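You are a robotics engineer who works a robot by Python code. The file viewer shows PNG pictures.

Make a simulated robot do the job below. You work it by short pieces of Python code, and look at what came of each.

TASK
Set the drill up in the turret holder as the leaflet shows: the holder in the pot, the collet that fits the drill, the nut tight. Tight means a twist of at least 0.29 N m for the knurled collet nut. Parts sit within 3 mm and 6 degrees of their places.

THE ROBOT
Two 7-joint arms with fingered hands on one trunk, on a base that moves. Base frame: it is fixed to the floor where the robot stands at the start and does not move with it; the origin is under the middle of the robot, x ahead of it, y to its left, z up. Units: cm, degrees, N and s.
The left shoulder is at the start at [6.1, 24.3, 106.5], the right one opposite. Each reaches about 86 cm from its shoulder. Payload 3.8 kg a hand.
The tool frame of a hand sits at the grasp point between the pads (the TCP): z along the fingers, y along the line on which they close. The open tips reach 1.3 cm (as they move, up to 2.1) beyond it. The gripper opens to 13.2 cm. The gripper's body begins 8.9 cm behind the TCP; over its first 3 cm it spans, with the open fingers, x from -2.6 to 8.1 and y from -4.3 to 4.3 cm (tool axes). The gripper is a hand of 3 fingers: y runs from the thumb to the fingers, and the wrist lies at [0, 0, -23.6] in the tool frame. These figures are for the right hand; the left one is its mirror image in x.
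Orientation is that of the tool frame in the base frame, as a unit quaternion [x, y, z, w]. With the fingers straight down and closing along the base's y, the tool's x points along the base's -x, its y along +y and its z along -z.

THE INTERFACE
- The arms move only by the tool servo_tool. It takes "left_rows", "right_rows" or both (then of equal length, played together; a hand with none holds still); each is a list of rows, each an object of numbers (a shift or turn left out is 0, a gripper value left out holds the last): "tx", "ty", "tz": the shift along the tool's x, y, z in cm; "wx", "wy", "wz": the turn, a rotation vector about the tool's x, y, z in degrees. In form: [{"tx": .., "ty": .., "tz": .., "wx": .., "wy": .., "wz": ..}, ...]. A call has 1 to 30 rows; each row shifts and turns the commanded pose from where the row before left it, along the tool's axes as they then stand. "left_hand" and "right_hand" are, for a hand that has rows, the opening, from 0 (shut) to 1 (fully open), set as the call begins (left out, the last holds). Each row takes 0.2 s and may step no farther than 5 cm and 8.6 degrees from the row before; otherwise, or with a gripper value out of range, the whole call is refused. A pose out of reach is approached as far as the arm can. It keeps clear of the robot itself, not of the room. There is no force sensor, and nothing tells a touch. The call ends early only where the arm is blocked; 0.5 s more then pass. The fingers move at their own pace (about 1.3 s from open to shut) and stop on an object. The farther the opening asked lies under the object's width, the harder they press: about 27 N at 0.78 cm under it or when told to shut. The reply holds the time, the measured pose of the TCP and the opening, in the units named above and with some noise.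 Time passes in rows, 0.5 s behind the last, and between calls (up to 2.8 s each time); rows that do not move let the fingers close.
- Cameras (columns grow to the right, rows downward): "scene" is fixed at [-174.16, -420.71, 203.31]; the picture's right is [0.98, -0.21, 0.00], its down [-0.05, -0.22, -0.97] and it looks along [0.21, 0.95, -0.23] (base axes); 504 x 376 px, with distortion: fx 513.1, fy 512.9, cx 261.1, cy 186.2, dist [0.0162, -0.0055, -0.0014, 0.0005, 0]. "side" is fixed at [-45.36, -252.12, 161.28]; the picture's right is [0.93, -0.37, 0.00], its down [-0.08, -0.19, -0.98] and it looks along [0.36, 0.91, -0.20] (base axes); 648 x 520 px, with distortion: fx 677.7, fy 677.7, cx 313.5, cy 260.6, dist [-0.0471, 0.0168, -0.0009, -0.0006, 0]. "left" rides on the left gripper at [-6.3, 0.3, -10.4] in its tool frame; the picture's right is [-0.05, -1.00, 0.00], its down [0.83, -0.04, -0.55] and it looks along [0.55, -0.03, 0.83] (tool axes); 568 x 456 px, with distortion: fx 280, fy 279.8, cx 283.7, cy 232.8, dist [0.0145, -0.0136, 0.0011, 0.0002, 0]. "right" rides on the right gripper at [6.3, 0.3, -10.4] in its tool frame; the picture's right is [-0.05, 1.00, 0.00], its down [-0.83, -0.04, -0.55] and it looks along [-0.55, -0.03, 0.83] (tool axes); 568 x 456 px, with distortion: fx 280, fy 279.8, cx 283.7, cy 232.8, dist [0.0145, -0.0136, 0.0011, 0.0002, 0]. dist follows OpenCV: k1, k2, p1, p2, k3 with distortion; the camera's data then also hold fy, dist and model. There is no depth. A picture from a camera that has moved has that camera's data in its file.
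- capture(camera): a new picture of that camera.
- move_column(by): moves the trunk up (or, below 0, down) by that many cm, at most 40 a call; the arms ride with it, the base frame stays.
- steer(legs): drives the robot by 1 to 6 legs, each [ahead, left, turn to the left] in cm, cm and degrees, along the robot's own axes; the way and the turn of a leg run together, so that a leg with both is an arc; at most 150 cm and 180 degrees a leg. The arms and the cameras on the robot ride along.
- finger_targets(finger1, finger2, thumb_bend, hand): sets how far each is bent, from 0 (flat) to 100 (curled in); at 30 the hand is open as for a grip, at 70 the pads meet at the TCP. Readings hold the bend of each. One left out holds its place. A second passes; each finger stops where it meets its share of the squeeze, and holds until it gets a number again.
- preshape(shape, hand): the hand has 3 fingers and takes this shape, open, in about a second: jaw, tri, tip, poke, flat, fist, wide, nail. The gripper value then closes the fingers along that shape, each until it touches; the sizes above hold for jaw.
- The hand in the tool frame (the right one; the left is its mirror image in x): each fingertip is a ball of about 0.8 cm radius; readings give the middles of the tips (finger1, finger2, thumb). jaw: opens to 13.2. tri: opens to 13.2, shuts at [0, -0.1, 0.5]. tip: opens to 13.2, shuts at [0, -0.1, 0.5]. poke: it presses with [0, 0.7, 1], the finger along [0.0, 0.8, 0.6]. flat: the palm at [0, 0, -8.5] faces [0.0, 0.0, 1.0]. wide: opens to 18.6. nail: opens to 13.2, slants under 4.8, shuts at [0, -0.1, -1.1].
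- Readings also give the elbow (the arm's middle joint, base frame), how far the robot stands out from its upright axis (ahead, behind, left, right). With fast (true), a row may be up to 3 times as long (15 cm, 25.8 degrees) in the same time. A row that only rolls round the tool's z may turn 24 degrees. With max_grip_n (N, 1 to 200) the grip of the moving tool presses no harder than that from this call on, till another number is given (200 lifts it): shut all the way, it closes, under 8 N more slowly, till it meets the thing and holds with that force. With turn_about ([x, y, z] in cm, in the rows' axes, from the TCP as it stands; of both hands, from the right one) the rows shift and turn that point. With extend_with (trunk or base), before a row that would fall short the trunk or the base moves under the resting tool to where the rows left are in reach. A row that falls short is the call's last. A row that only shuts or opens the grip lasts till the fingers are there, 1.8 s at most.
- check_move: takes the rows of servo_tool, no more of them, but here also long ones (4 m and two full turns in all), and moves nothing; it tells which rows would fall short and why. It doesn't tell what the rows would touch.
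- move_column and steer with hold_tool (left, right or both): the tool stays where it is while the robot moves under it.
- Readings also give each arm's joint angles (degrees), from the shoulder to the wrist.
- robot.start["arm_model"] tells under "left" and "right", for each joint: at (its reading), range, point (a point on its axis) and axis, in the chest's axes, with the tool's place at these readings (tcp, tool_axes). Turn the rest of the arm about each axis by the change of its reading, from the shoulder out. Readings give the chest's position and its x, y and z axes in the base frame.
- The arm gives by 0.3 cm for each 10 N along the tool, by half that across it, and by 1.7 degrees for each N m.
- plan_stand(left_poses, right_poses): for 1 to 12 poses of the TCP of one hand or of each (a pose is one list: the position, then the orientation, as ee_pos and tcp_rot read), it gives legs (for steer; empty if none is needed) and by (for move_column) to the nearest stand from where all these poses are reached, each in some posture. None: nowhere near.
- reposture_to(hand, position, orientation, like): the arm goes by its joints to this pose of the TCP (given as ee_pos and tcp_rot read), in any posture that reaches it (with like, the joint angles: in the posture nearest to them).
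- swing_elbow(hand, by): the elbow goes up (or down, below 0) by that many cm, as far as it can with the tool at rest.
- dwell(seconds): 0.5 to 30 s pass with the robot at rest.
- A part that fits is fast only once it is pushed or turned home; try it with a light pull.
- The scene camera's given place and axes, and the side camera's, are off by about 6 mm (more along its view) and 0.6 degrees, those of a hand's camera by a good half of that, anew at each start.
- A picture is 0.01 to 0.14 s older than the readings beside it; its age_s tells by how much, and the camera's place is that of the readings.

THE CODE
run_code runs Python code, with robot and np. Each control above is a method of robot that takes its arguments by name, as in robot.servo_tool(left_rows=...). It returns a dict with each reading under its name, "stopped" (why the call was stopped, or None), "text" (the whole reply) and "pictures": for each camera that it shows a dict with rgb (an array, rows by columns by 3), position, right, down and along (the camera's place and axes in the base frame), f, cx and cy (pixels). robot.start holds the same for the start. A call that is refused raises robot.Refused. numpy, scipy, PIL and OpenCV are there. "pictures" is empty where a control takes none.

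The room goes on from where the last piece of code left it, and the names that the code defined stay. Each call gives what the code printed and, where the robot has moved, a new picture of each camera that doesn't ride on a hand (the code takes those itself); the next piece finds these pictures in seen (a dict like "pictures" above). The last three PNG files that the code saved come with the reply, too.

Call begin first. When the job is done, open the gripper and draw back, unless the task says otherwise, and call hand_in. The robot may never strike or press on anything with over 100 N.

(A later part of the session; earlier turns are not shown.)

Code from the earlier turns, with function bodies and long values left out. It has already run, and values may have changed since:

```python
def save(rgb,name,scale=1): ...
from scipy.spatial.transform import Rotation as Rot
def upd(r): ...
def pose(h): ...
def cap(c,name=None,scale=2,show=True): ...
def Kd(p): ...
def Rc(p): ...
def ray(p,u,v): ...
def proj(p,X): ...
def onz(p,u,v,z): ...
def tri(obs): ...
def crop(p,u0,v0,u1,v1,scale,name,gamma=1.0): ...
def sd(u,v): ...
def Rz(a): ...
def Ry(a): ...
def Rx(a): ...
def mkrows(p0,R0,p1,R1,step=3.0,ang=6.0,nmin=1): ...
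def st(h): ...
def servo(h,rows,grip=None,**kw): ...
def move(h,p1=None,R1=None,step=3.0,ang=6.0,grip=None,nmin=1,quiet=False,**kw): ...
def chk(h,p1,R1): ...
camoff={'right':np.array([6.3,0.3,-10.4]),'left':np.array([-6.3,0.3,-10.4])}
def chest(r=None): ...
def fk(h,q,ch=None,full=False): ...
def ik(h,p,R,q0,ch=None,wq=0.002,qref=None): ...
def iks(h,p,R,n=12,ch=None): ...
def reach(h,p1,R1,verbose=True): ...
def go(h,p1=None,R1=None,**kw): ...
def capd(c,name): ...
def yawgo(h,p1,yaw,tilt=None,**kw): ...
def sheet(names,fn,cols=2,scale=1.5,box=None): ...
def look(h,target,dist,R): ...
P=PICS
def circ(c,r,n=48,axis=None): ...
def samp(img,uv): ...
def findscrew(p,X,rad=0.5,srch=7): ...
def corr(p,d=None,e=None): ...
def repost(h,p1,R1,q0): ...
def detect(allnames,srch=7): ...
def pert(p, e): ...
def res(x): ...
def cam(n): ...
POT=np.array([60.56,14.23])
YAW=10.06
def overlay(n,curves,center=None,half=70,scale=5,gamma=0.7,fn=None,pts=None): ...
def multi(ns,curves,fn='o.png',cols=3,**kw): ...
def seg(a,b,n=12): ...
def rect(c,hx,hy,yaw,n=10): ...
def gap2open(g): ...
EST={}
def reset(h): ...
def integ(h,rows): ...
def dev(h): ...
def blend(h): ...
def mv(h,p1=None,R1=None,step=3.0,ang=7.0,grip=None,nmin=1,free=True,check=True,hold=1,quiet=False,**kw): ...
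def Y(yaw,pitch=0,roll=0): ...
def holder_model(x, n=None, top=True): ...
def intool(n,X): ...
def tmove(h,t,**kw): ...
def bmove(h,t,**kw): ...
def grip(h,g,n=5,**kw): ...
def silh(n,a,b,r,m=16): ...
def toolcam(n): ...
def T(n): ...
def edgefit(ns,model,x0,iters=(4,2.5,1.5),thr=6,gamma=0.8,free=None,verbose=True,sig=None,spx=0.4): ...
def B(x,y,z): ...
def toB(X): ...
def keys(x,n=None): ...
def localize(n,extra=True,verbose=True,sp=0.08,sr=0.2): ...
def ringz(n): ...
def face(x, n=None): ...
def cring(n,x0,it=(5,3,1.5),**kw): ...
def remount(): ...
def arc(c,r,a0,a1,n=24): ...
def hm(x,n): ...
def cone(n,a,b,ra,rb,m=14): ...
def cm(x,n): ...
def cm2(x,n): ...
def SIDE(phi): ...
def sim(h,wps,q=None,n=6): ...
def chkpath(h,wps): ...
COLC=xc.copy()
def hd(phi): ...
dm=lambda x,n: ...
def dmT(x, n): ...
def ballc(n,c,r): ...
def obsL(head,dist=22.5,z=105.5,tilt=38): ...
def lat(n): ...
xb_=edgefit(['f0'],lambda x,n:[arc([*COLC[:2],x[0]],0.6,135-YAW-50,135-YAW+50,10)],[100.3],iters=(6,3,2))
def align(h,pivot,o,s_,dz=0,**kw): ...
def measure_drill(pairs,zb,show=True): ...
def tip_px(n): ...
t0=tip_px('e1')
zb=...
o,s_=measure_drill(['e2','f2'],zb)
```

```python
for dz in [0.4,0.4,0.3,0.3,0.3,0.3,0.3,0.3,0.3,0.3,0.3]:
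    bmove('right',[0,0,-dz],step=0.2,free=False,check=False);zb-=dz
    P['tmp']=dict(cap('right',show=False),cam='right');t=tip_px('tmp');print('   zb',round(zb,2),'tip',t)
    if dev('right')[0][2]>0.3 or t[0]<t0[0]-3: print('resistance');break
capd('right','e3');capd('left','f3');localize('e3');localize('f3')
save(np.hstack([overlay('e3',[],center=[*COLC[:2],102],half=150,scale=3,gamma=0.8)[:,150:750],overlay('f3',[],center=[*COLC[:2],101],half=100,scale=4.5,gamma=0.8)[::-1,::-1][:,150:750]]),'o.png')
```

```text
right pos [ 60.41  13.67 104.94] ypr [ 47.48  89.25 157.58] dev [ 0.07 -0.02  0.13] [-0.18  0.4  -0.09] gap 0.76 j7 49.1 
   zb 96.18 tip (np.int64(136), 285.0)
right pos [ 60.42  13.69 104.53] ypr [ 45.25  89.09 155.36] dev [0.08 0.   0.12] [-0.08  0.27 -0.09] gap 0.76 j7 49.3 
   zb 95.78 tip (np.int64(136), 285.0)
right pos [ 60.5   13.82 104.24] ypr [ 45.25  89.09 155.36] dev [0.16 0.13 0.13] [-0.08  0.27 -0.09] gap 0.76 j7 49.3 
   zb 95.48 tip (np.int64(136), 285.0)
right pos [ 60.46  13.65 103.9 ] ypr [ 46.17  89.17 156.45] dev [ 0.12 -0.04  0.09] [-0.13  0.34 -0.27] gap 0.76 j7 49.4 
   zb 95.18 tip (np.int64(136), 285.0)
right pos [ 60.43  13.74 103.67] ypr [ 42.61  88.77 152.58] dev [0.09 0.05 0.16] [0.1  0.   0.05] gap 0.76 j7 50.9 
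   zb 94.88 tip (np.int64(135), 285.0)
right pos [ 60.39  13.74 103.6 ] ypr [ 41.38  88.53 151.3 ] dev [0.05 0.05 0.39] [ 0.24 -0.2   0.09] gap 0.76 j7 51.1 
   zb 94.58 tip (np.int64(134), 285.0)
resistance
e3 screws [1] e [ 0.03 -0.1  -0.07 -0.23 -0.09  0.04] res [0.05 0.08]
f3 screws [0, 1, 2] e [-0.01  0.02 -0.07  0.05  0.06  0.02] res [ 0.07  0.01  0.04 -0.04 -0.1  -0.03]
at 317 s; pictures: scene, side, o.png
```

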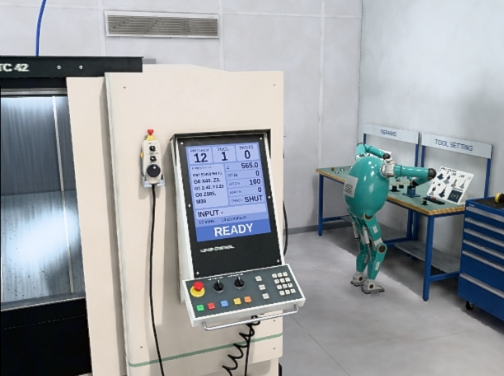

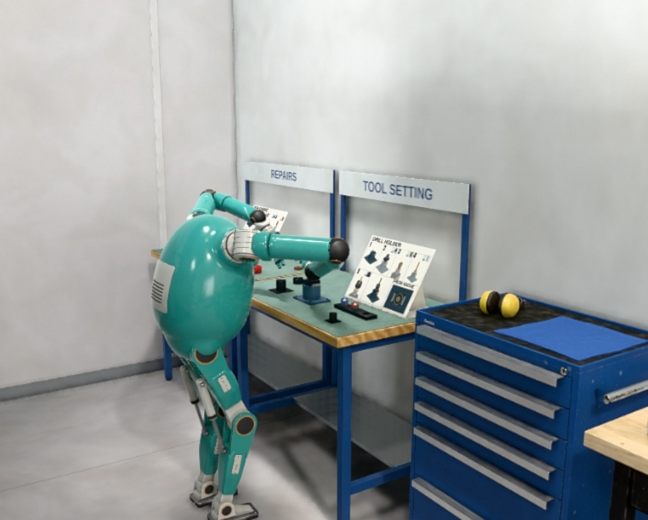

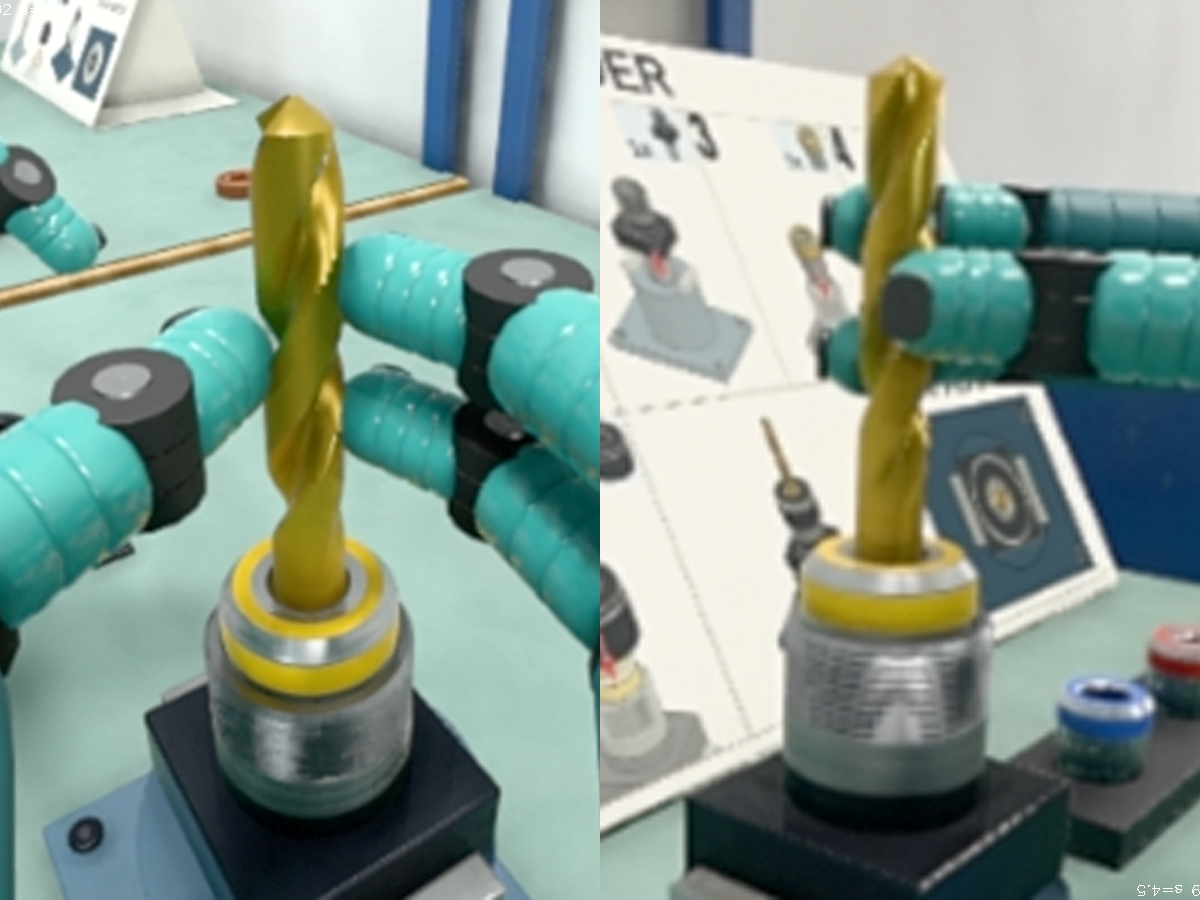

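```python
bmove('right',[0,0,0.3],free=False,check=False)
grip('right',gap2open(1.8),4)
grip('right',gap2open(6),4)
tmove('right',[0,0,-6],step=1.5)
grip('right',1.0,3)
capd('right','e4');capd('left','f4');localize('e4');localize('f4')
zb=95.0
o,s_=measure_drill(['e4','f4'],zb)
def tip3(n):
    c=proj(cam(n),[*COLC[:2],107.7])[0];return c
save(np.hstack([overlay('e4',[circ([*COLC[:2],107.7],0.05,4)],center=[*COLC[:2],102],half=100,scale=4.5,gamma=0.8)[:,150:750],overlay('f4',[circ([*COLC[:2],107.7],0.05,4)],center=[*COLC[:2],101],half=100,scale=4.5,gamma=0.8)[::-1,::-1][:,150:750]]),'o.png')
```

```text
right pos [ 60.38  13.74 103.63] ypr [ 42.1   88.69 152.15] dev [0.04 0.05 0.12] [ 0.15 -0.06 -0.04] gap 0.76 j7 50.9 
right gap 1.84 tips [[1.17, 1.74, 0.51], [-1.22, 1.66, 0.68], [0.04, -1.84, 0.45]] bend [65.0, 65.0, 64.0] dev [0.04 0.06 0.09] [ 0.08 -0.11  0.25]
right gap 5.93 tips [[1.22, 3.79, 0.56], [-1.21, 3.7, 0.52], [0.01, -3.86, 0.43]] bend [52.0, 52.0, 52.0] dev [0.05 0.06 0.08] [-0.06  0.09  0.2 ]
right pos [ 58.43   8.17 103.55] ypr [ 38.58  88.7  148.57] dev [0.14 0.12 0.14] [ 0.08 -0.11  0.03] gap 5.93 j7 57.3 
right gap 13.19 tips [[1.19, 7.46, 0.55], [-1.17, 7.35, 0.45], [0.06, -7.46, 0.43]] bend [30.0, 30.0, 30.0] dev [0.11 0.07 0.07] [ 0.01 -0.   -0.03]
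e4 screws [0, 1, 3] e [-0.02  0.01 -0.14 -0.24  0.01  0.03] res [-0.05 -0.12  0.13  0.27 -0.06  0.02]
f4 screws [0, 1, 2] e [ 0.01  0.02 -0.07  0.08  0.1   0.01] res [ 0.02 -0.03  0.05  0.06 -0.06 -0.1 ]
e4 collet [-0.04  0.14  1.7 ] drill bottom lat -0.050 slope deg -0.08 r 0.614 rel -0.011
f4 collet [0.01 0.   1.7 ] drill bottom lat 0.025 slope deg 0.20 r 0.601 rel 0.012
offset [0.01 0.  ] tilt deg [0.14 0.14]
at 325 s; pictures: scene, side, o.png
```

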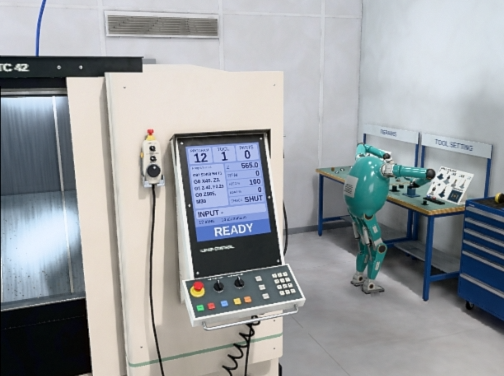

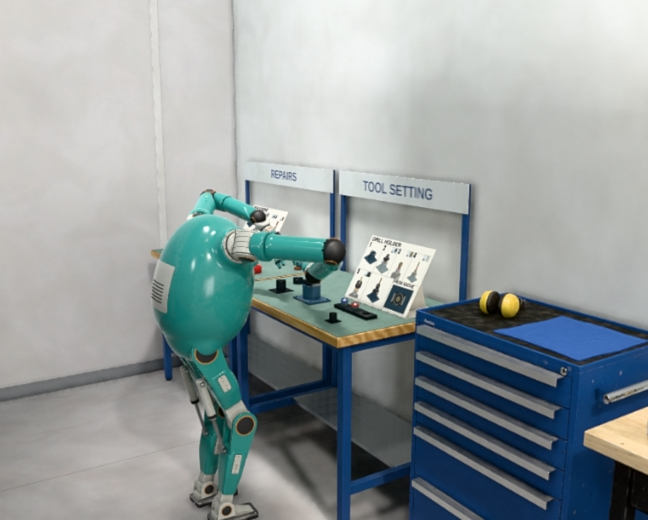

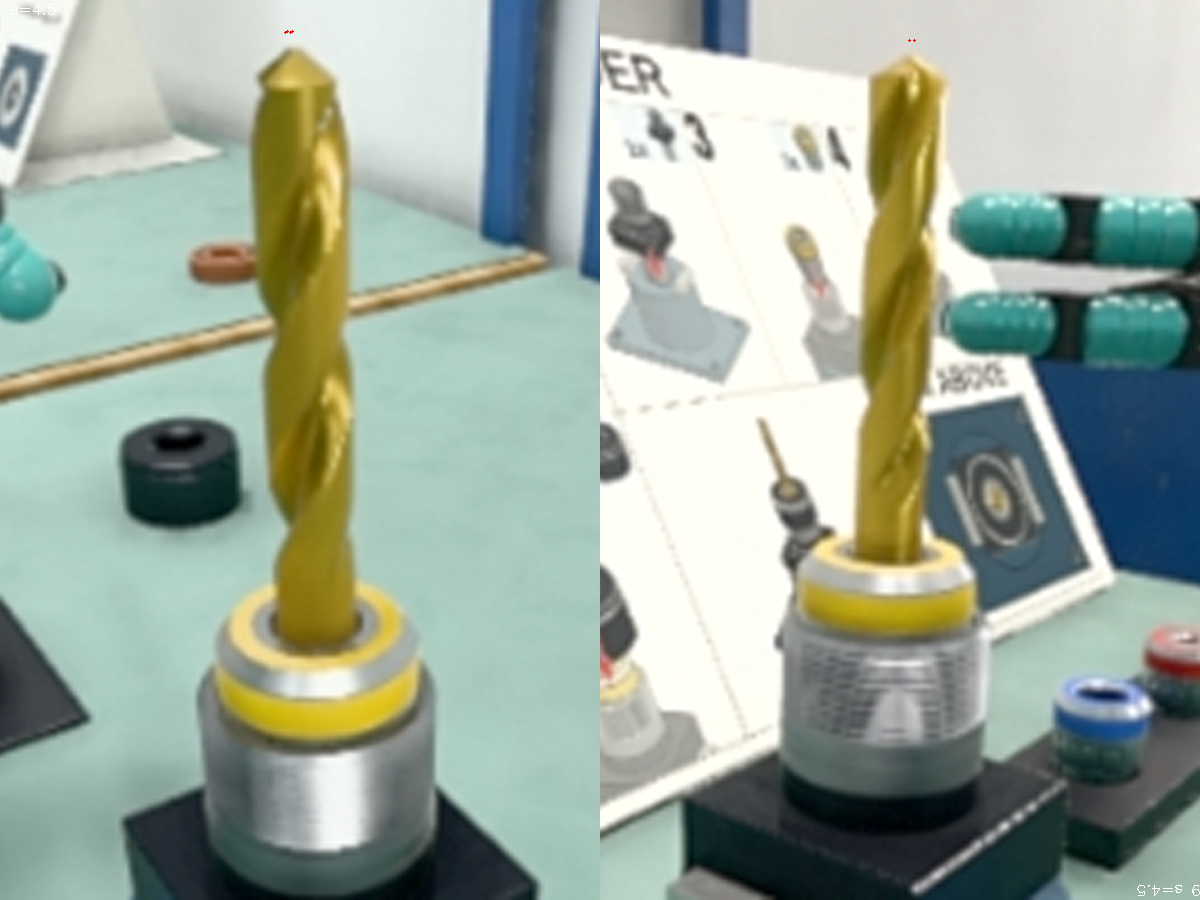

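```python
NUT0=np.array([65.4,43.4])
mv('left',*obsL(-60));mv('left',*obsL(-80))
mv('left',[60,36,106],Y(100))
nn=[]
for i,(yaw,z) in enumerate([(100,97),(170,96),(30,96),(-50,96)]):
    if i==0: mv('left',[*NUT0,103],Y(yaw))
    mv('left',[*NUT0,z],Y(yaw));capd('left','nut%d'%i);nn.append('nut%d'%i)
sheet(nn,'a.png',2,2.5,box=(150,40,420,260))
for n,z in [('o0',92.7),('o2',103.25)]:
    im=overlay(n,[circ([53.75,35.35,z+8.5],0.1,6),circ([53.75,35.35,z+8.9],0.1,6),circ([53.75,35.35,z+8.5],2.8,40)],center=[53.75,35.35,z+6],half=50,scale=8)[::-1,::-1]
    save(im,n+'.png')
```

```text
left pos [ 55.19  24.01 101.38] ypr [119.87  37.98   0.14] dev [-0.06 -0.01  0.2 ] [-0.04  0.1  -0.22] gap 13.17 j7 75.4 
left pos [ 58.85  25.32 101.23] ypr [100.37  38.01   0.23] dev [-0.07  0.07  0.05] [-0.04  0.17  0.23] gap 13.17 j7 38.6 
left pos [ 60.03  36.03 105.98] ypr [100.23   0.     0.  ] dev [ 0.03  0.03 -0.02] [-0.   -0.    0.23] gap 13.17 j7 47.3 
left pos [ 65.36  43.34 103.01] ypr [100.14   0.     0.  ] dev [-0.04 -0.06  0.01] [-0.   -0.    0.14] gap 13.17 j7 30.6 
left pos [65.44 43.24 96.94] ypr [99.57 -0.16 -0.01] dev [ 0.04 -0.16 -0.06] [ 0.16  0.01 -0.43] gap 13.17 j7 31.0 
left pos [65.28 43.53 95.97] ypr [169.9   -0.11   0.01] dev [-0.12  0.13 -0.03] [ 0.01  0.11 -0.1 ] gap 13.17 j7 100.5 
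left pos [65.61 43.38 95.98] ypr [29.91  0.03 -0.11] dev [ 0.21 -0.02 -0.02] [-0.11 -0.03 -0.09] gap 13.17 j7 -38.5 
left pos [65.45 43.41 96.03] ypr [-50.16  -0.11   0.3 ] dev [0.05 0.01 0.03] [ 0.11 -0.3  -0.16] gap 13.17 j7 -117.5
at 343 s; pictures: scene, side, a.png, o0.png, o2.png
```

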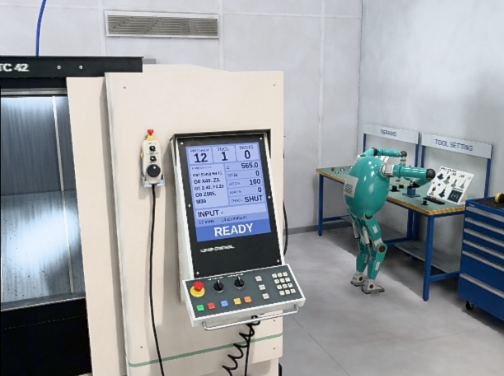

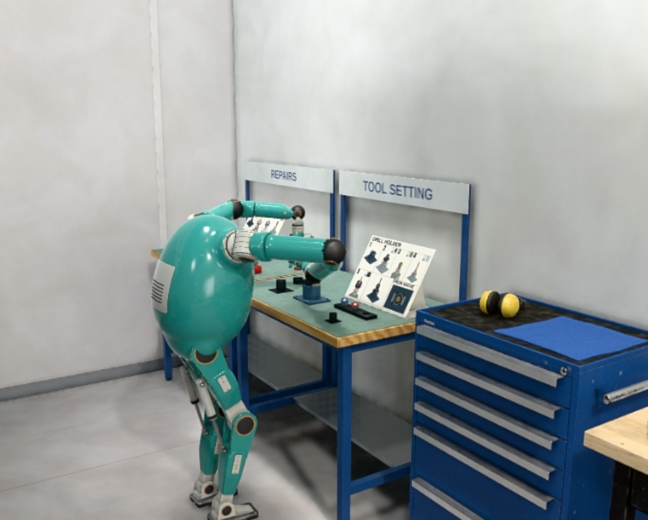

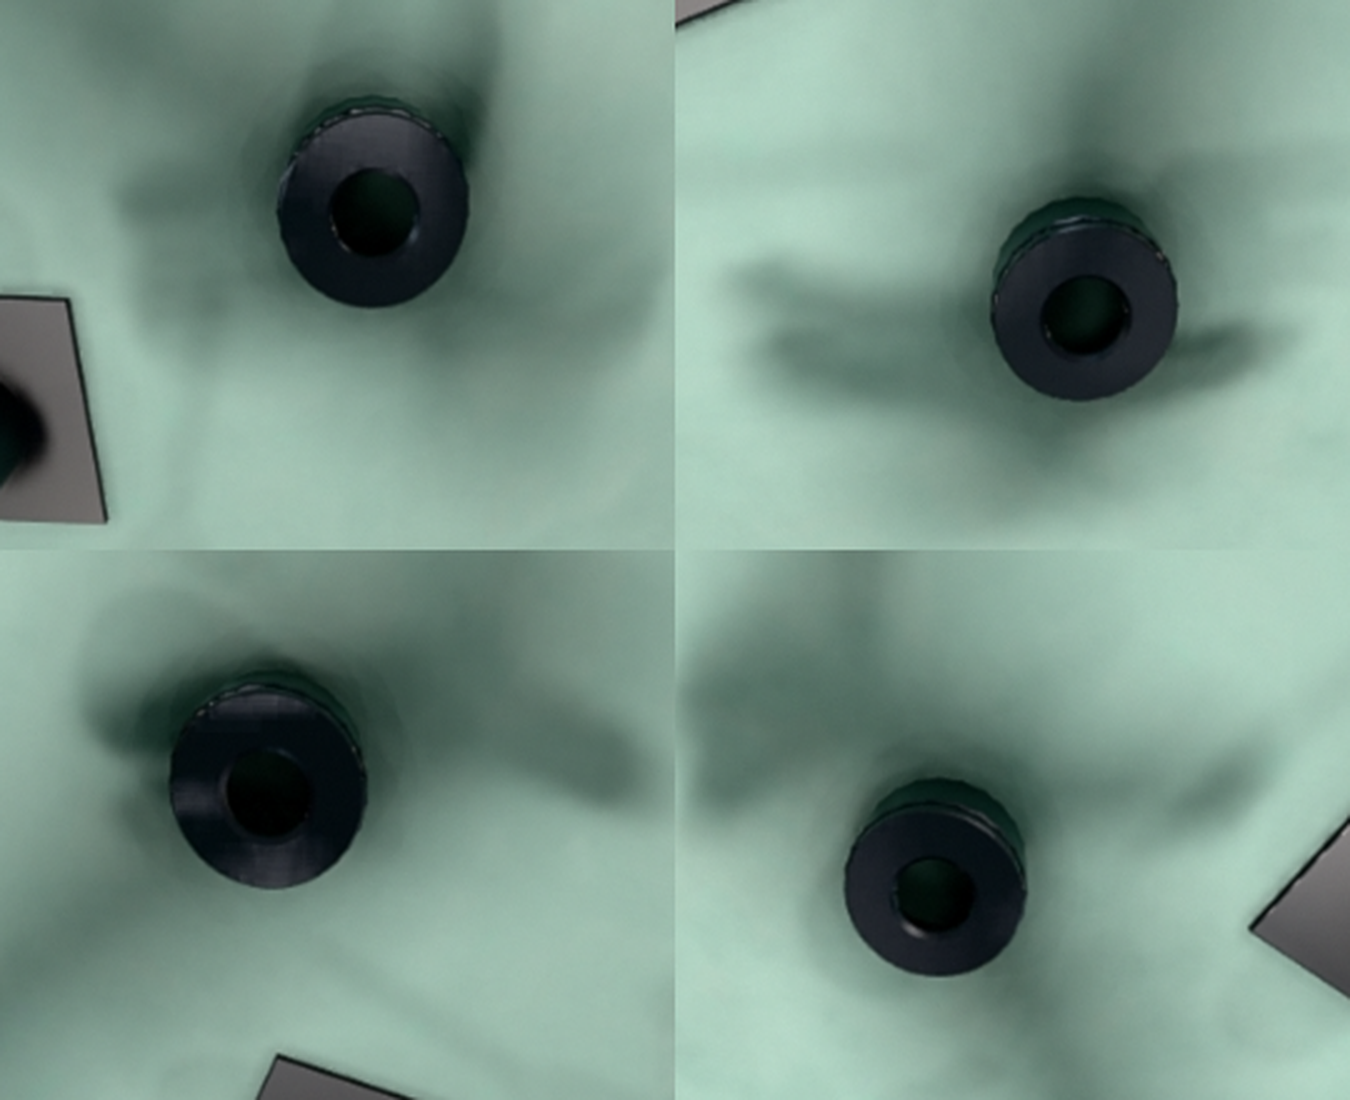

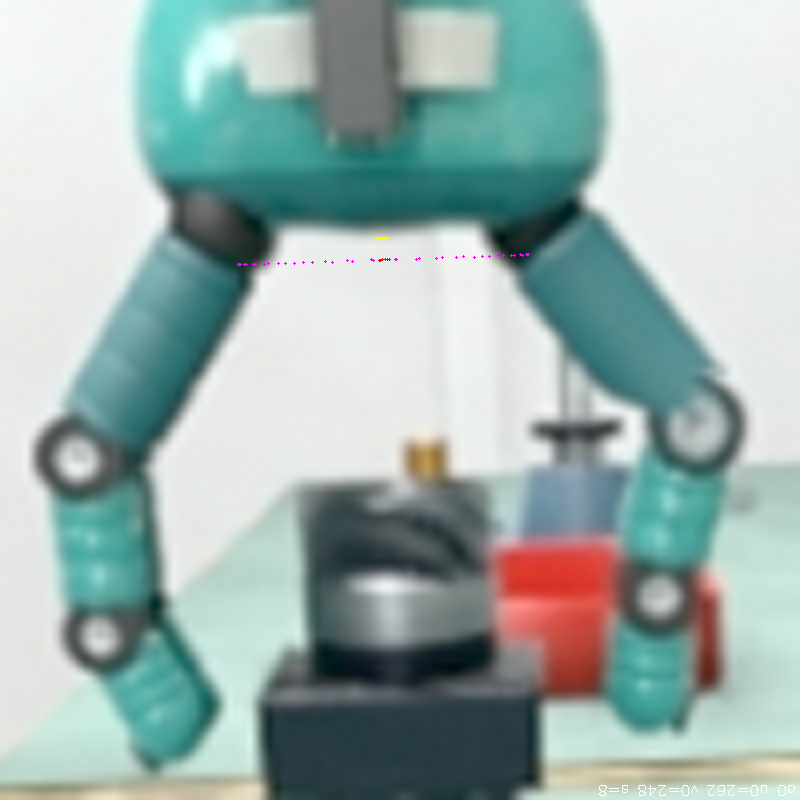

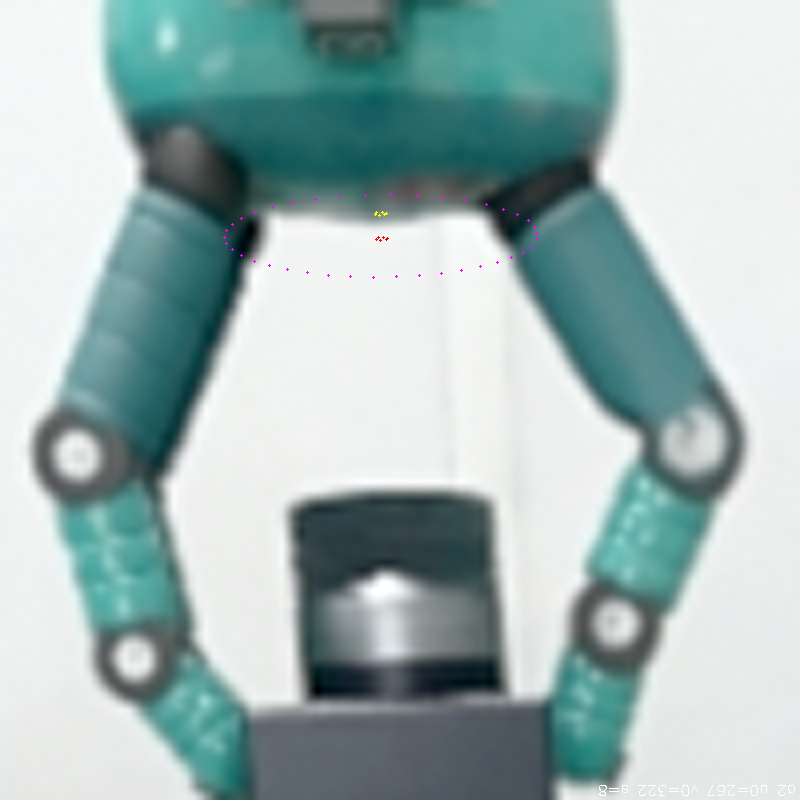

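```python
X,_=tri([(cam('nut0'),150+374/2.5,40+210/2.5),(cam('nut1'),150+(1086-675)/2.5,40+315/2.5),(cam('nut2'),150+268/2.5,40+(790-550)/2.5),(cam('nut3'),150+(935-675)/2.5,40+(895-550)/2.5)]);print(X,_)
def nutm(x,n):
    c=np.array(x[:3]);v=np.array(cam(n)['position'])-c;h_=np.degrees(np.arctan2(v[1],v[0]))-YAW
    return [arc(c,x[3],h_+110,h_+250,30),circ(c,x[4],32),arc([x[0],x[1],x[5]],x[6],h_-50,h_+50,16)]
nv=nn+['hold0','hold3','e4','o6']
xn=edgefit(nv,nutm,[*X,2.45,1.1,85.0,2.55],iters=(4,3,2,1.5),gamma=0.5,thr=4)
multi(['nut0','nut1','nut3','hold0','e4','o6'],[circ(xn[:3],xn[3]),circ(xn[:3],xn[4]),circ([*xn[:2],xn[5]],xn[6])],half=48,scale=5.5,gamma=0.45)
```

```text
[66.09 45.67 87.61] [0.16, 0.08, 0.05, 0.04]
fit [66.04 45.65 87.68  2.56  1.08 85.1   2.53] n 524 med 0.44
at 343 s; pictures: o.png
```

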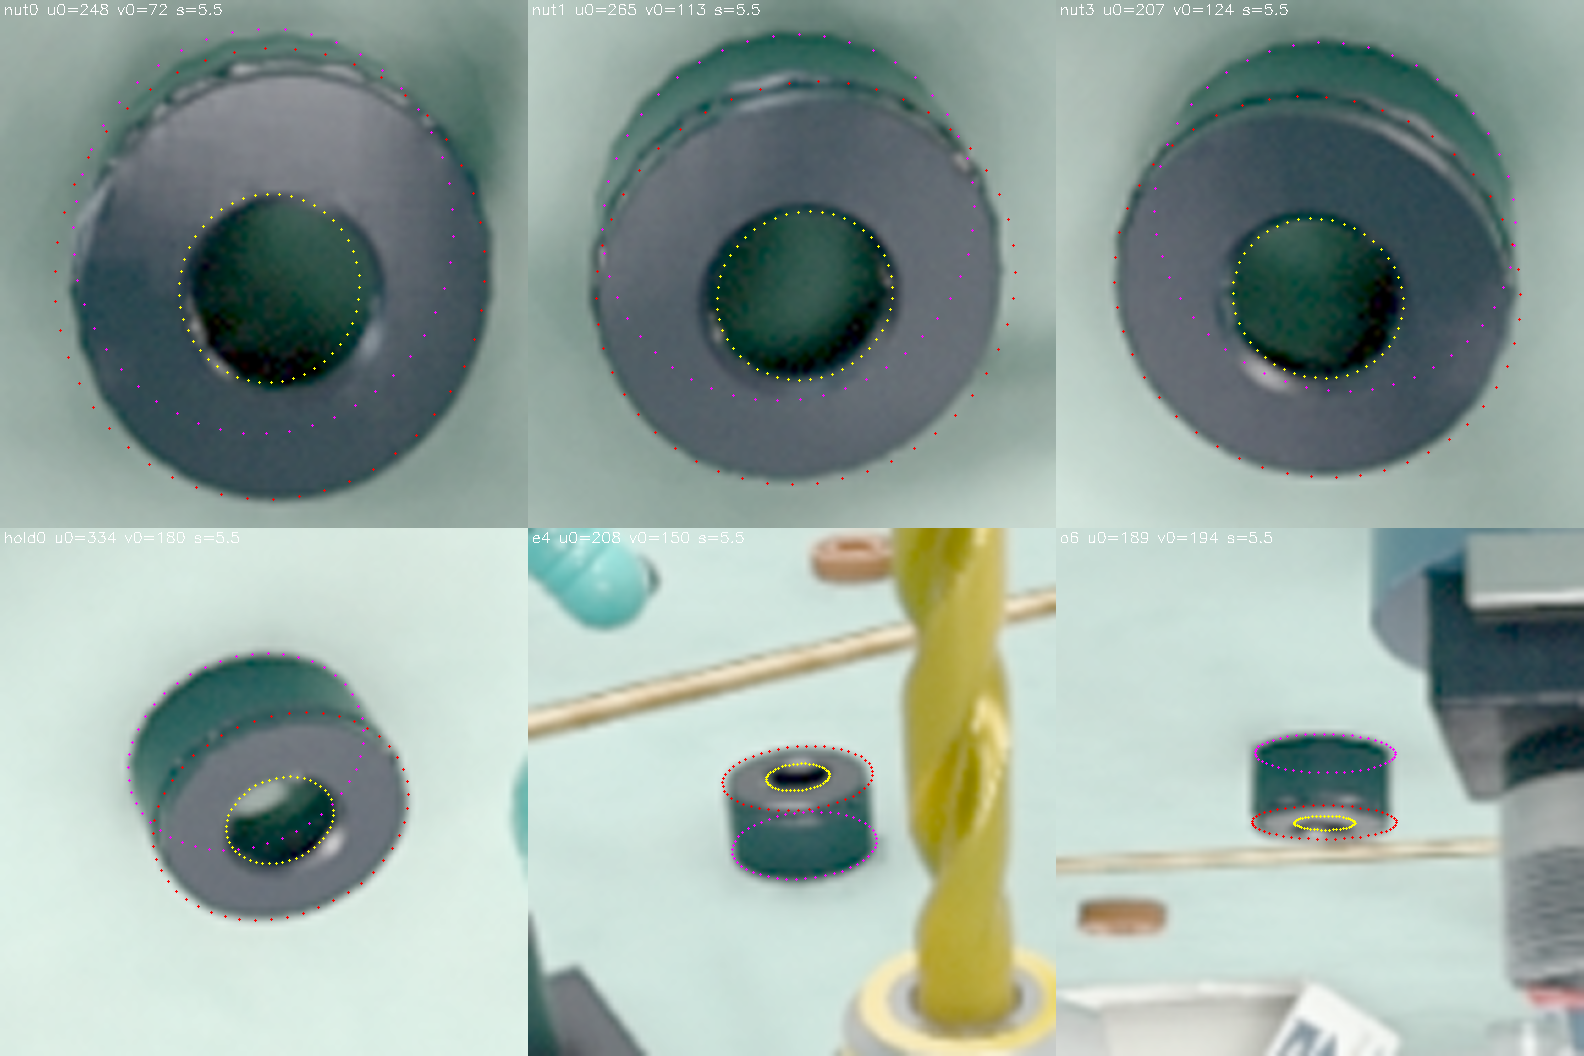

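```python
NUT=np.array([66.06,45.65])
mv('left',[*NUT,94],Y(100))
grip('left',gap2open(7.5),3)
mv('left',[*NUT,91],Y(100),step=1)
capd('left','n0')
def nutT(x,n):
    c=np.array(x[:3]);a=lambda c,r,a0,a1,m: c+np.c_[r*np.cos(np.radians(np.linspace(a0,a1,m))),r*np.sin(np.radians(np.linspace(a0,a1,m))),np.zeros(m)]
    return [a(c,x[3],-50,50,30),a(c+[0,0,x[5]],x[4],180-45,180+45,24)]+silh(n,c+[0,0,0.6],c+[0,0,1.0],x[4],4)
xt=edgefit([T('n0')],nutT,[0,0,3.2,2.42,2.5,2.75],free=[0,1,2],iters=(6,4,2,1.5),gamma=0.5,thr=5)
save(overlay('T_n0',nutT(xt,'T_n0')+[circ(xt[:3],1.15)],half=90,scale=5,gamma=0.45),'o.png')
```

```text
left pos [65.97 45.62 94.09] ypr [100.14  -0.09   0.07] dev [-0.09 -0.03  0.09] [0.07 0.09 0.14] gap 13.17 j7 27.6 
left gap 7.51 tips [[-1.16, 4.46, 0.54], [1.25, 4.48, 0.48], [-0.03, -4.6, 0.37]] bend [48.0, 47.0, 48.0] dev [-0.01  0.01  0.02] [-0.07 -0.08 -0.15]
left pos [66.   45.51 90.94] ypr [99.98  0.07  0.09] dev [-0.06 -0.14 -0.06] [-0.09  0.07 -0.02] gap 7.52 j7 27.4 
fit [-0.12  0.04  2.78  2.42  2.5   2.75] n 60 med 0.17
at 351 s; pictures: scene, side, o.png
```

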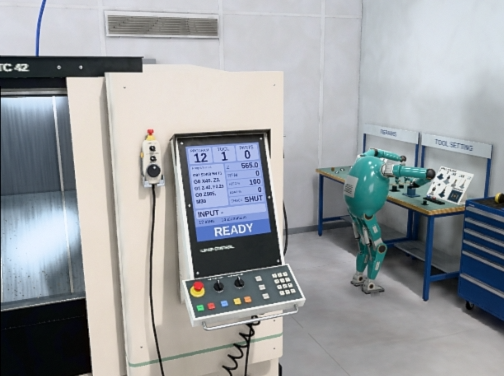

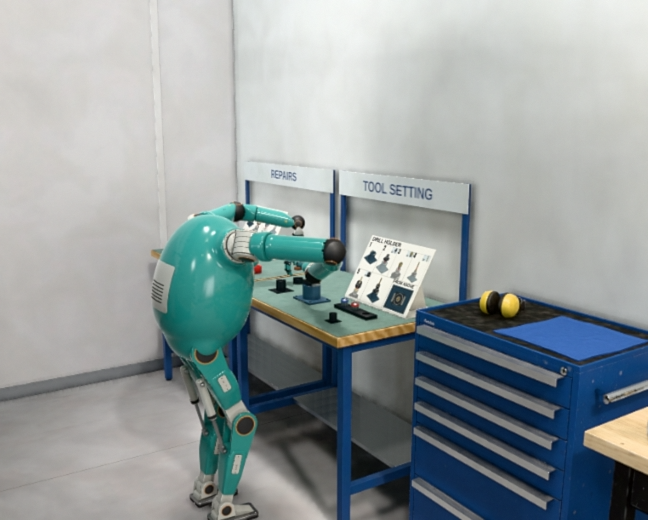

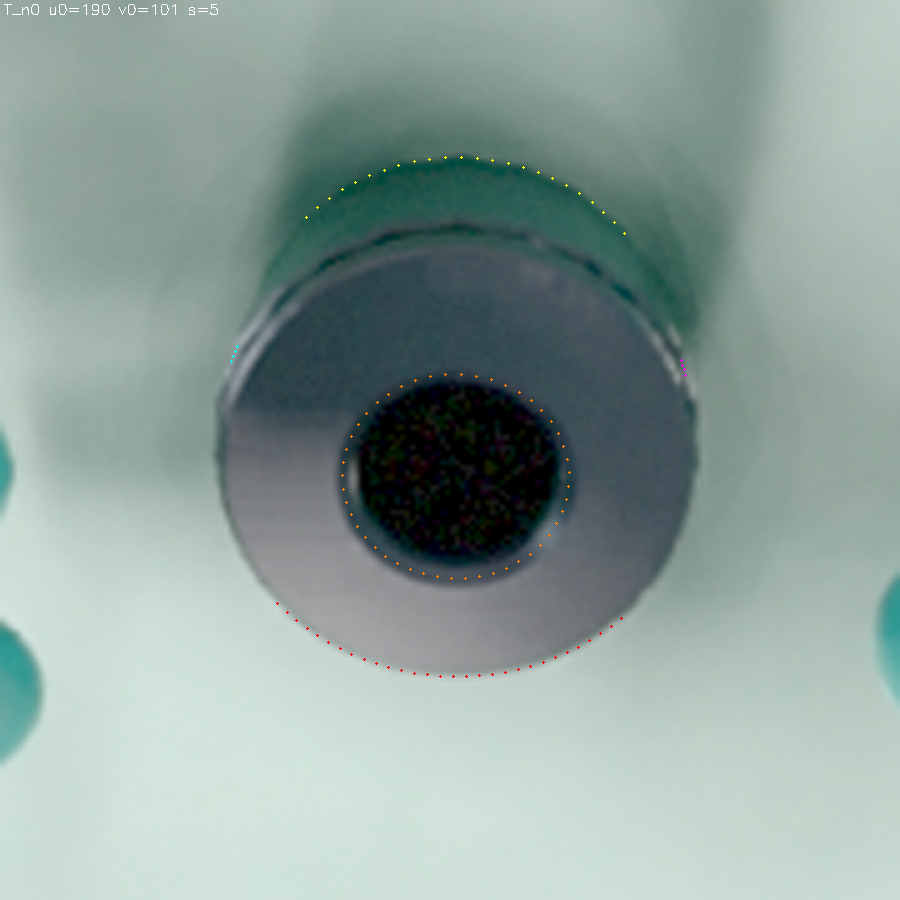

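```python
xt=edgefit([T('n0')],nutT,[0,0,3.17,2.47,2.55,2.75],free=[0,1,3,4],iters=(4,2,1.5),gamma=0.5,thr=5)
mv('left',[*NUT,87.35],Y(100),step=0.8)
capd('left','n1')
xt1=edgefit([T('n1')],nutT,[0,0,-0.47,xt[3],xt[4],2.75],free=[0,1,2],iters=(6,4,2,1.5),gamma=0.5,thr=5)
tmove('left',[np.clip(xt1[0],-.1,.1),np.clip(xt1[1]-0.08,-.2,.2),0])
grip('left',gap2open(5.6),3)
grip('left',0,6,max_grip_n=15)
capd('left','n2')
xt2=edgefit([T('n2')],nutT,[0,0.08,-0.47,xt[3],xt[4],2.75],free=[0,1,2],iters=(6,4,2,1.5),gamma=0.5,thr=5)
bmove('left',[0,0,2],step=0.5,check=False)
capd('left','n3')
xt3=edgefit([T('n3')],nutT,xt2,free=[0,1,2],iters=(4,2,1.5),gamma=0.5,thr=5)
save(np.hstack([overlay('T_n1',nutT(xt1,'T_n1'),half=120,scale=3.4,gamma=0.5),overlay('T_n3',nutT(xt3,'T_n3'),half=120,scale=3.4,gamma=0.5)]),'o.png')
```

```text
fit [-0.04  0.05  3.17  2.59  2.49  2.75] n 62 med 0.21
left pos [66.11 45.56 87.29] ypr [99.98  0.07  0.09] dev [ 0.05 -0.09 -0.06] [-0.09  0.07 -0.02] gap 7.52 j7 27.1 
fit [ 0.03  0.08 -0.51  2.59  2.49  2.75] n 62 med 0.26
left pos [66.1  45.56 87.32] ypr [99.98  0.    0.  ] dev [ 0.02 -0.03 -0.01] [ 0.03 -0.02 -0.01] gap 7.52 j7 27.1 
left gap 5.55 tips [[-1.24, 3.51, 0.49], [1.25, 3.65, 0.46], [0.02, -3.68, 0.36]] bend [53.0, 53.0, 53.0] dev [ 0.01 -0.01 -0.  ] [ 0.02 -0.02 -0.01]
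left gap 4.5 tips [[-1.26, 3.03, 0.54], [1.21, 2.93, 0.49], [0.09, -3.17, 0.41]] bend [57.0, 57.0, 56.0] dev [ 0.07 -0.04 -0.03] [ 0.02 -0.02 -0.01]
fit [ 0.03  0.14 -0.52  2.59  2.49  2.75] n 61 med 0.2
left pos [66.2  45.67 89.24] ypr [99.98  0.    0.  ] dev [ 0.11  0.09 -0.08] [ 0.02 -0.02 -0.01] gap 4.5 j7 27.2 
fit [ 0.03  0.13 -0.52  2.59  2.49  2.75] n 60 med 0.32
at 359 s; pictures: scene, side, o.png
```

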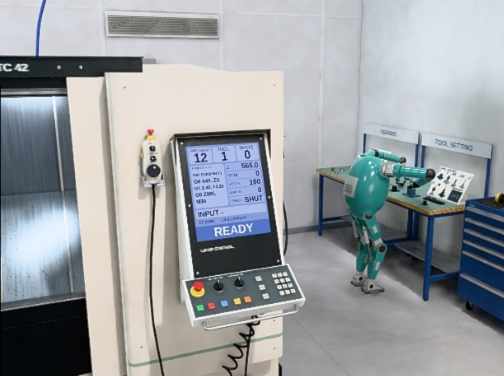

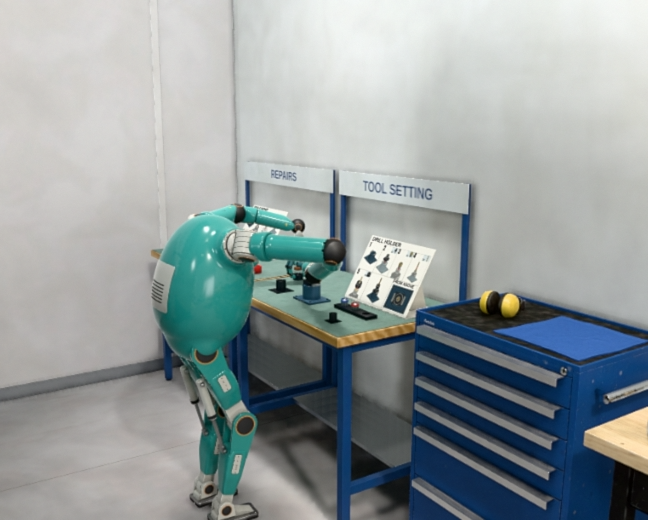

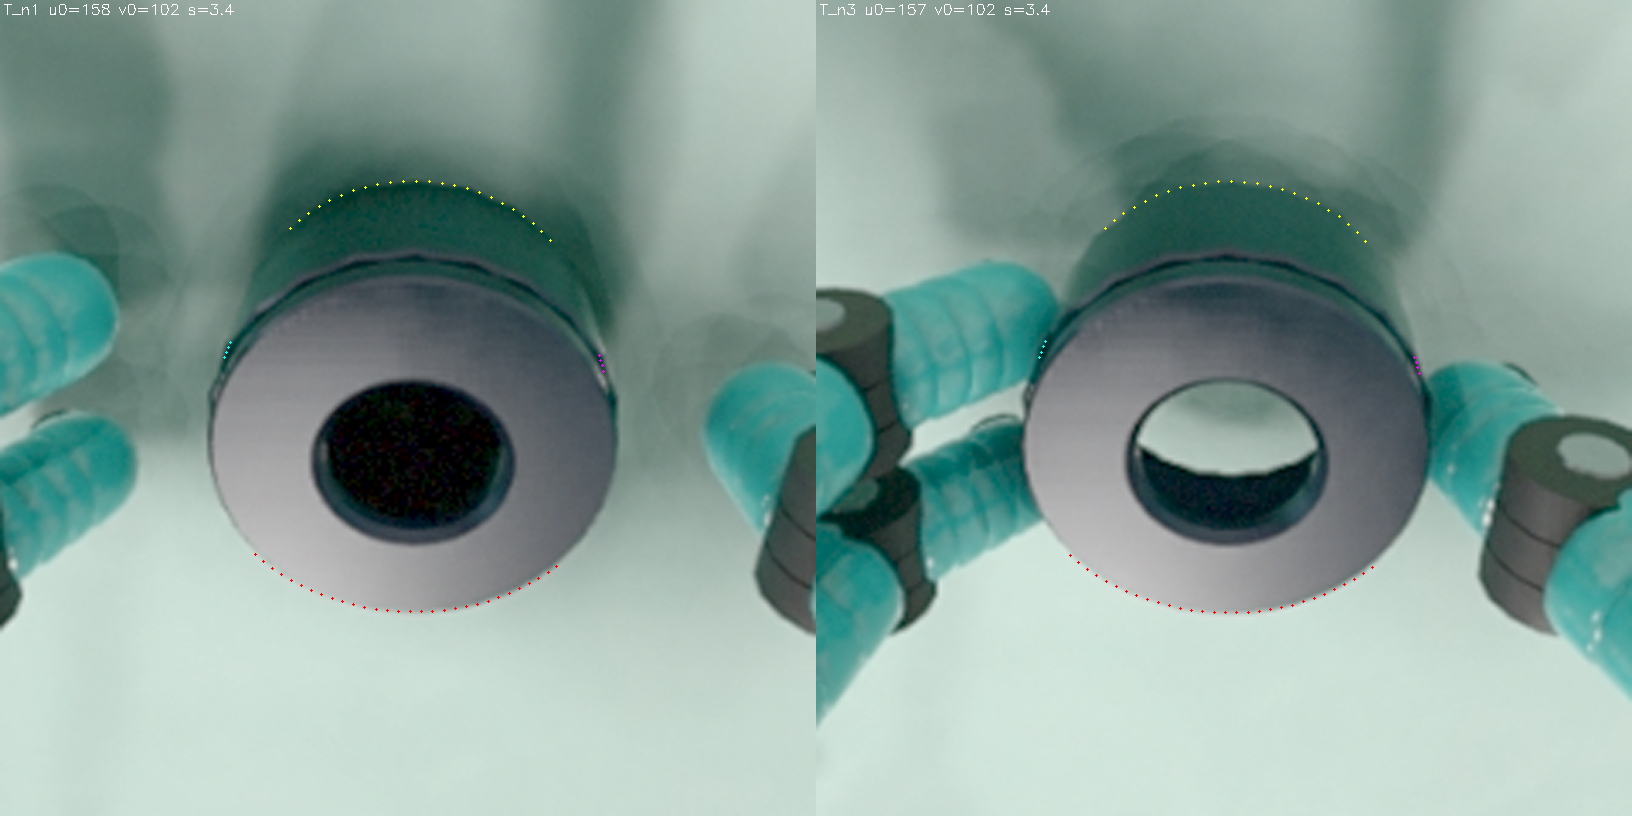

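```python
def obsR(phi,dist=23.5,z=104,up=8):
    R=Y(phi+180,90+up);return np.r_[POT,z]-dist*hd(phi)-R.apply(camoff['right']),R
tmove('right',[0,0,-5],step=2)
print(obsR(98,z=110)[0])
mv('right',*obsR(98,z=110))
def topT(x,n): return [circ(x[:3],x[3],48),circ(x[:3],x[4],48)]
xtop=edgefit([T('n3')],topT,[0.12,0.13,-0.5,2.42,1.22],free=[0,1,3,4],iters=(3,2,1.5),gamma=0.5,thr=4)
NOFF=np.array([xtop[0],xtop[1],0])
mv('left',EST['left']['p']*[1,1,0]+[0,0,112],step=2)
AX=np.array([60.56,14.19])
def nutpose(yaw,z,ax=None):
    R=Y(yaw);return np.r_[AX if ax is None else ax,z]-R.apply(NOFF),R
mv('left',*nutpose(100,112),step=2)
capd('left','n4');capd('right','m0');localize('m0');localize('n4')
sheet(['n4','m0'],'a.png',2,1.5)
```

```text
right pos [ 56.81   3.35 103.32] ypr [ 42.66  88.77 152.53] dev [ 0.16 -0.06 -0.07] [0.07 0.04 0.13] gap 13.19 j7 67.3 
[ 61.98   1.98 105.21]
right pos [ 62.04   1.96 105.26] ypr [  98.     81.84 -179.94] dev [ 0.06 -0.02  0.05] [ 0.16  0.03 -0.07] gap 13.19 j7 131.2 
fit [ 0.22  0.13 -0.5   2.46  1.23] n 88 med 0.3
left pos [ 66.12  45.63 112.02] ypr [99.98  0.16  0.01] dev [0.   0.03 0.02] [-0.14 -0.03 -0.01] gap 4.48 j7 22.3 
left pos [ 60.65  14.39 111.9 ] ypr [100.14   0.     0.  ] dev [ 0.   -0.04 -0.1 ] [ 0.   -0.    0.14] gap 4.48 j7 67.3 
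m0 screws [0, 3] e [ 0.01 -0.1  -0.06 -0.26  0.   -0.03] res [-0.02  0.02  0.02  0.07]
n4 screws [1, 2, 3] e [ 0.01  0.05  0.02  0.12 -0.04  0.  ] res [ 0.   -0.04 -0.01 -0.05  0.04  0.08]
at 370 s; pictures: scene, side, a.png
```

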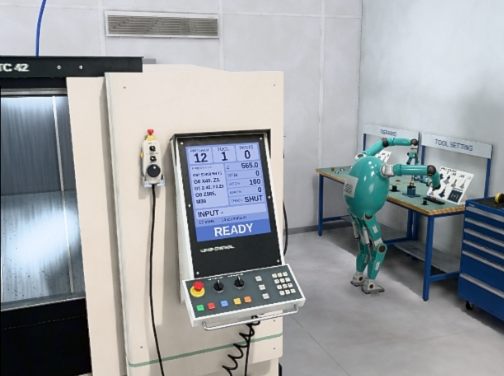

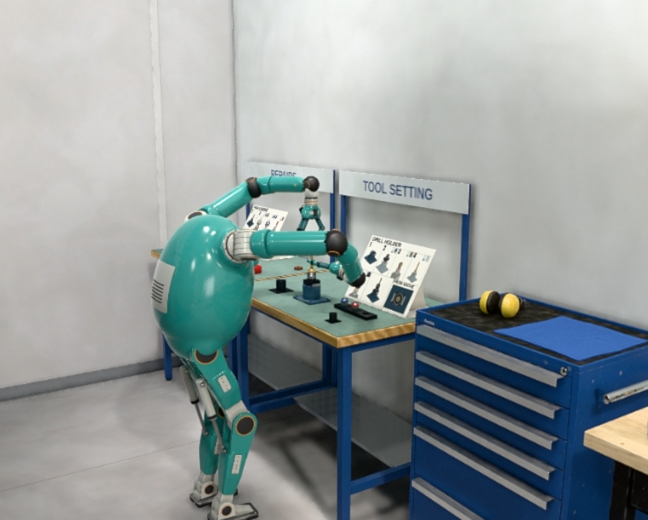

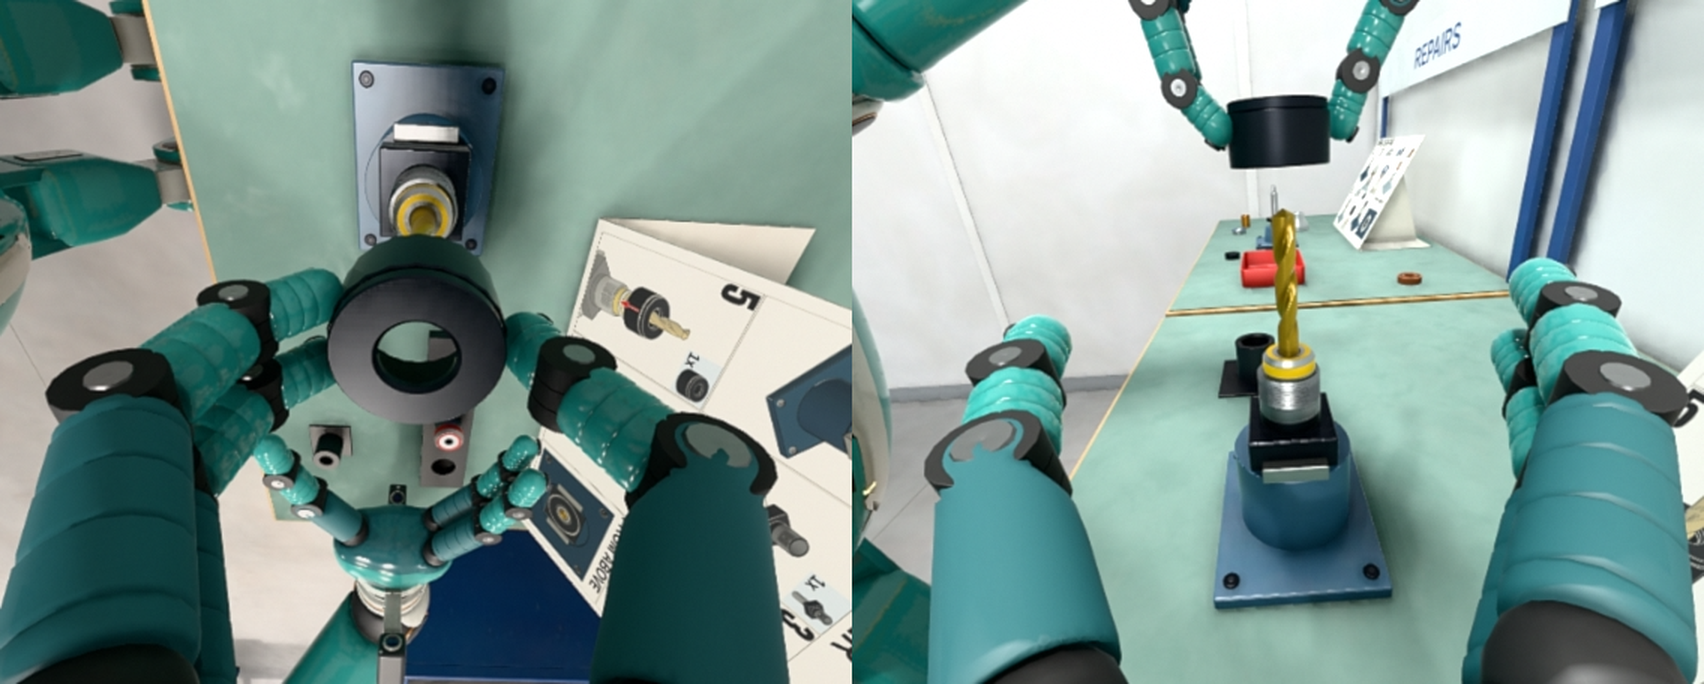

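```python
def nutside(n,ztop,show=False,x0=None):
    l,v=lat(n);hdg=np.degrees(np.arctan2(-v[1],-v[0]))-YAW
    def m(x,n):
        c=np.r_[AX,x[1]]+l*x[0];Rt=Rot.from_rotvec(-v*x[2])
        a=np.array([0,0,1.0]);a=Rt.apply(a)
        out=silh(n,c-a*0.6,c-a*2.6,x[3],14)
        for a0,a1 in [(-75,-35),(35,75)]:
            out.append(c+Rt.apply(arc([0,0,-2.8],x[3],hdg+a0,hdg+a1,10)))
        return out
    x=edgefit([n],m,[0,ztop,0,2.5] if x0 is None else x0,iters=(4,2.5,1.5),verbose=False,thr=8)
    ax=Rot.from_rotvec(-v*x[2]).apply([0,0,1])
    return x,ax@l,l,m
ims=[];rec=[]
for yaw in [100,10,-80,10,100,190]:
    mv('left',*nutpose(yaw,112),quiet=True)
    n='m_%d'%len(rec);capd('right',n);localize(n,verbose=False)
    x,sl,l,m=nutside(n,112.5);rec.append((yaw,x[0],sl,l,x[1],dict(EST['left']),pose('left')))
    print(yaw,'lat %.3f ztop %.2f tilt %.2f r %.2f'%(x[0],x[1],np.degrees(sl),x[3]),'hand lat',((pose('left')[0]-np.r_[AX,0])@l).round(2),((EST['left']['p']-np.r_[AX,0])@l).round(2))
    ims.append(overlay(n,m(x,n),center=[*AX,110.5],half=55,scale=5,gamma=0.7))
save(np.vstack([np.hstack(ims[:3]),np.hstack(ims[3:])]),'o.png')
```

```text
100 lat -0.024 ztop 112.48 tilt 0.20 r 2.50 hand lat -0.16 -0.14
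10 lat -0.080 ztop 112.52 tilt -0.55 r 2.50 hand lat -0.09 -0.13
-80 lat -0.058 ztop 112.58 tilt -0.12 r 2.52 hand lat -0.05 -0.03
10 lat -0.074 ztop 112.54 tilt 0.52 r 2.53 hand lat -0.18 -0.19
100 lat -0.040 ztop 112.48 tilt -0.17 r 2.51 hand lat -0.1 -0.1
190 lat 0.077 ztop 112.71 tilt -0.39 r 2.51 hand lat 0.19 0.19
at 388 s; pictures: scene, side, o.png
```

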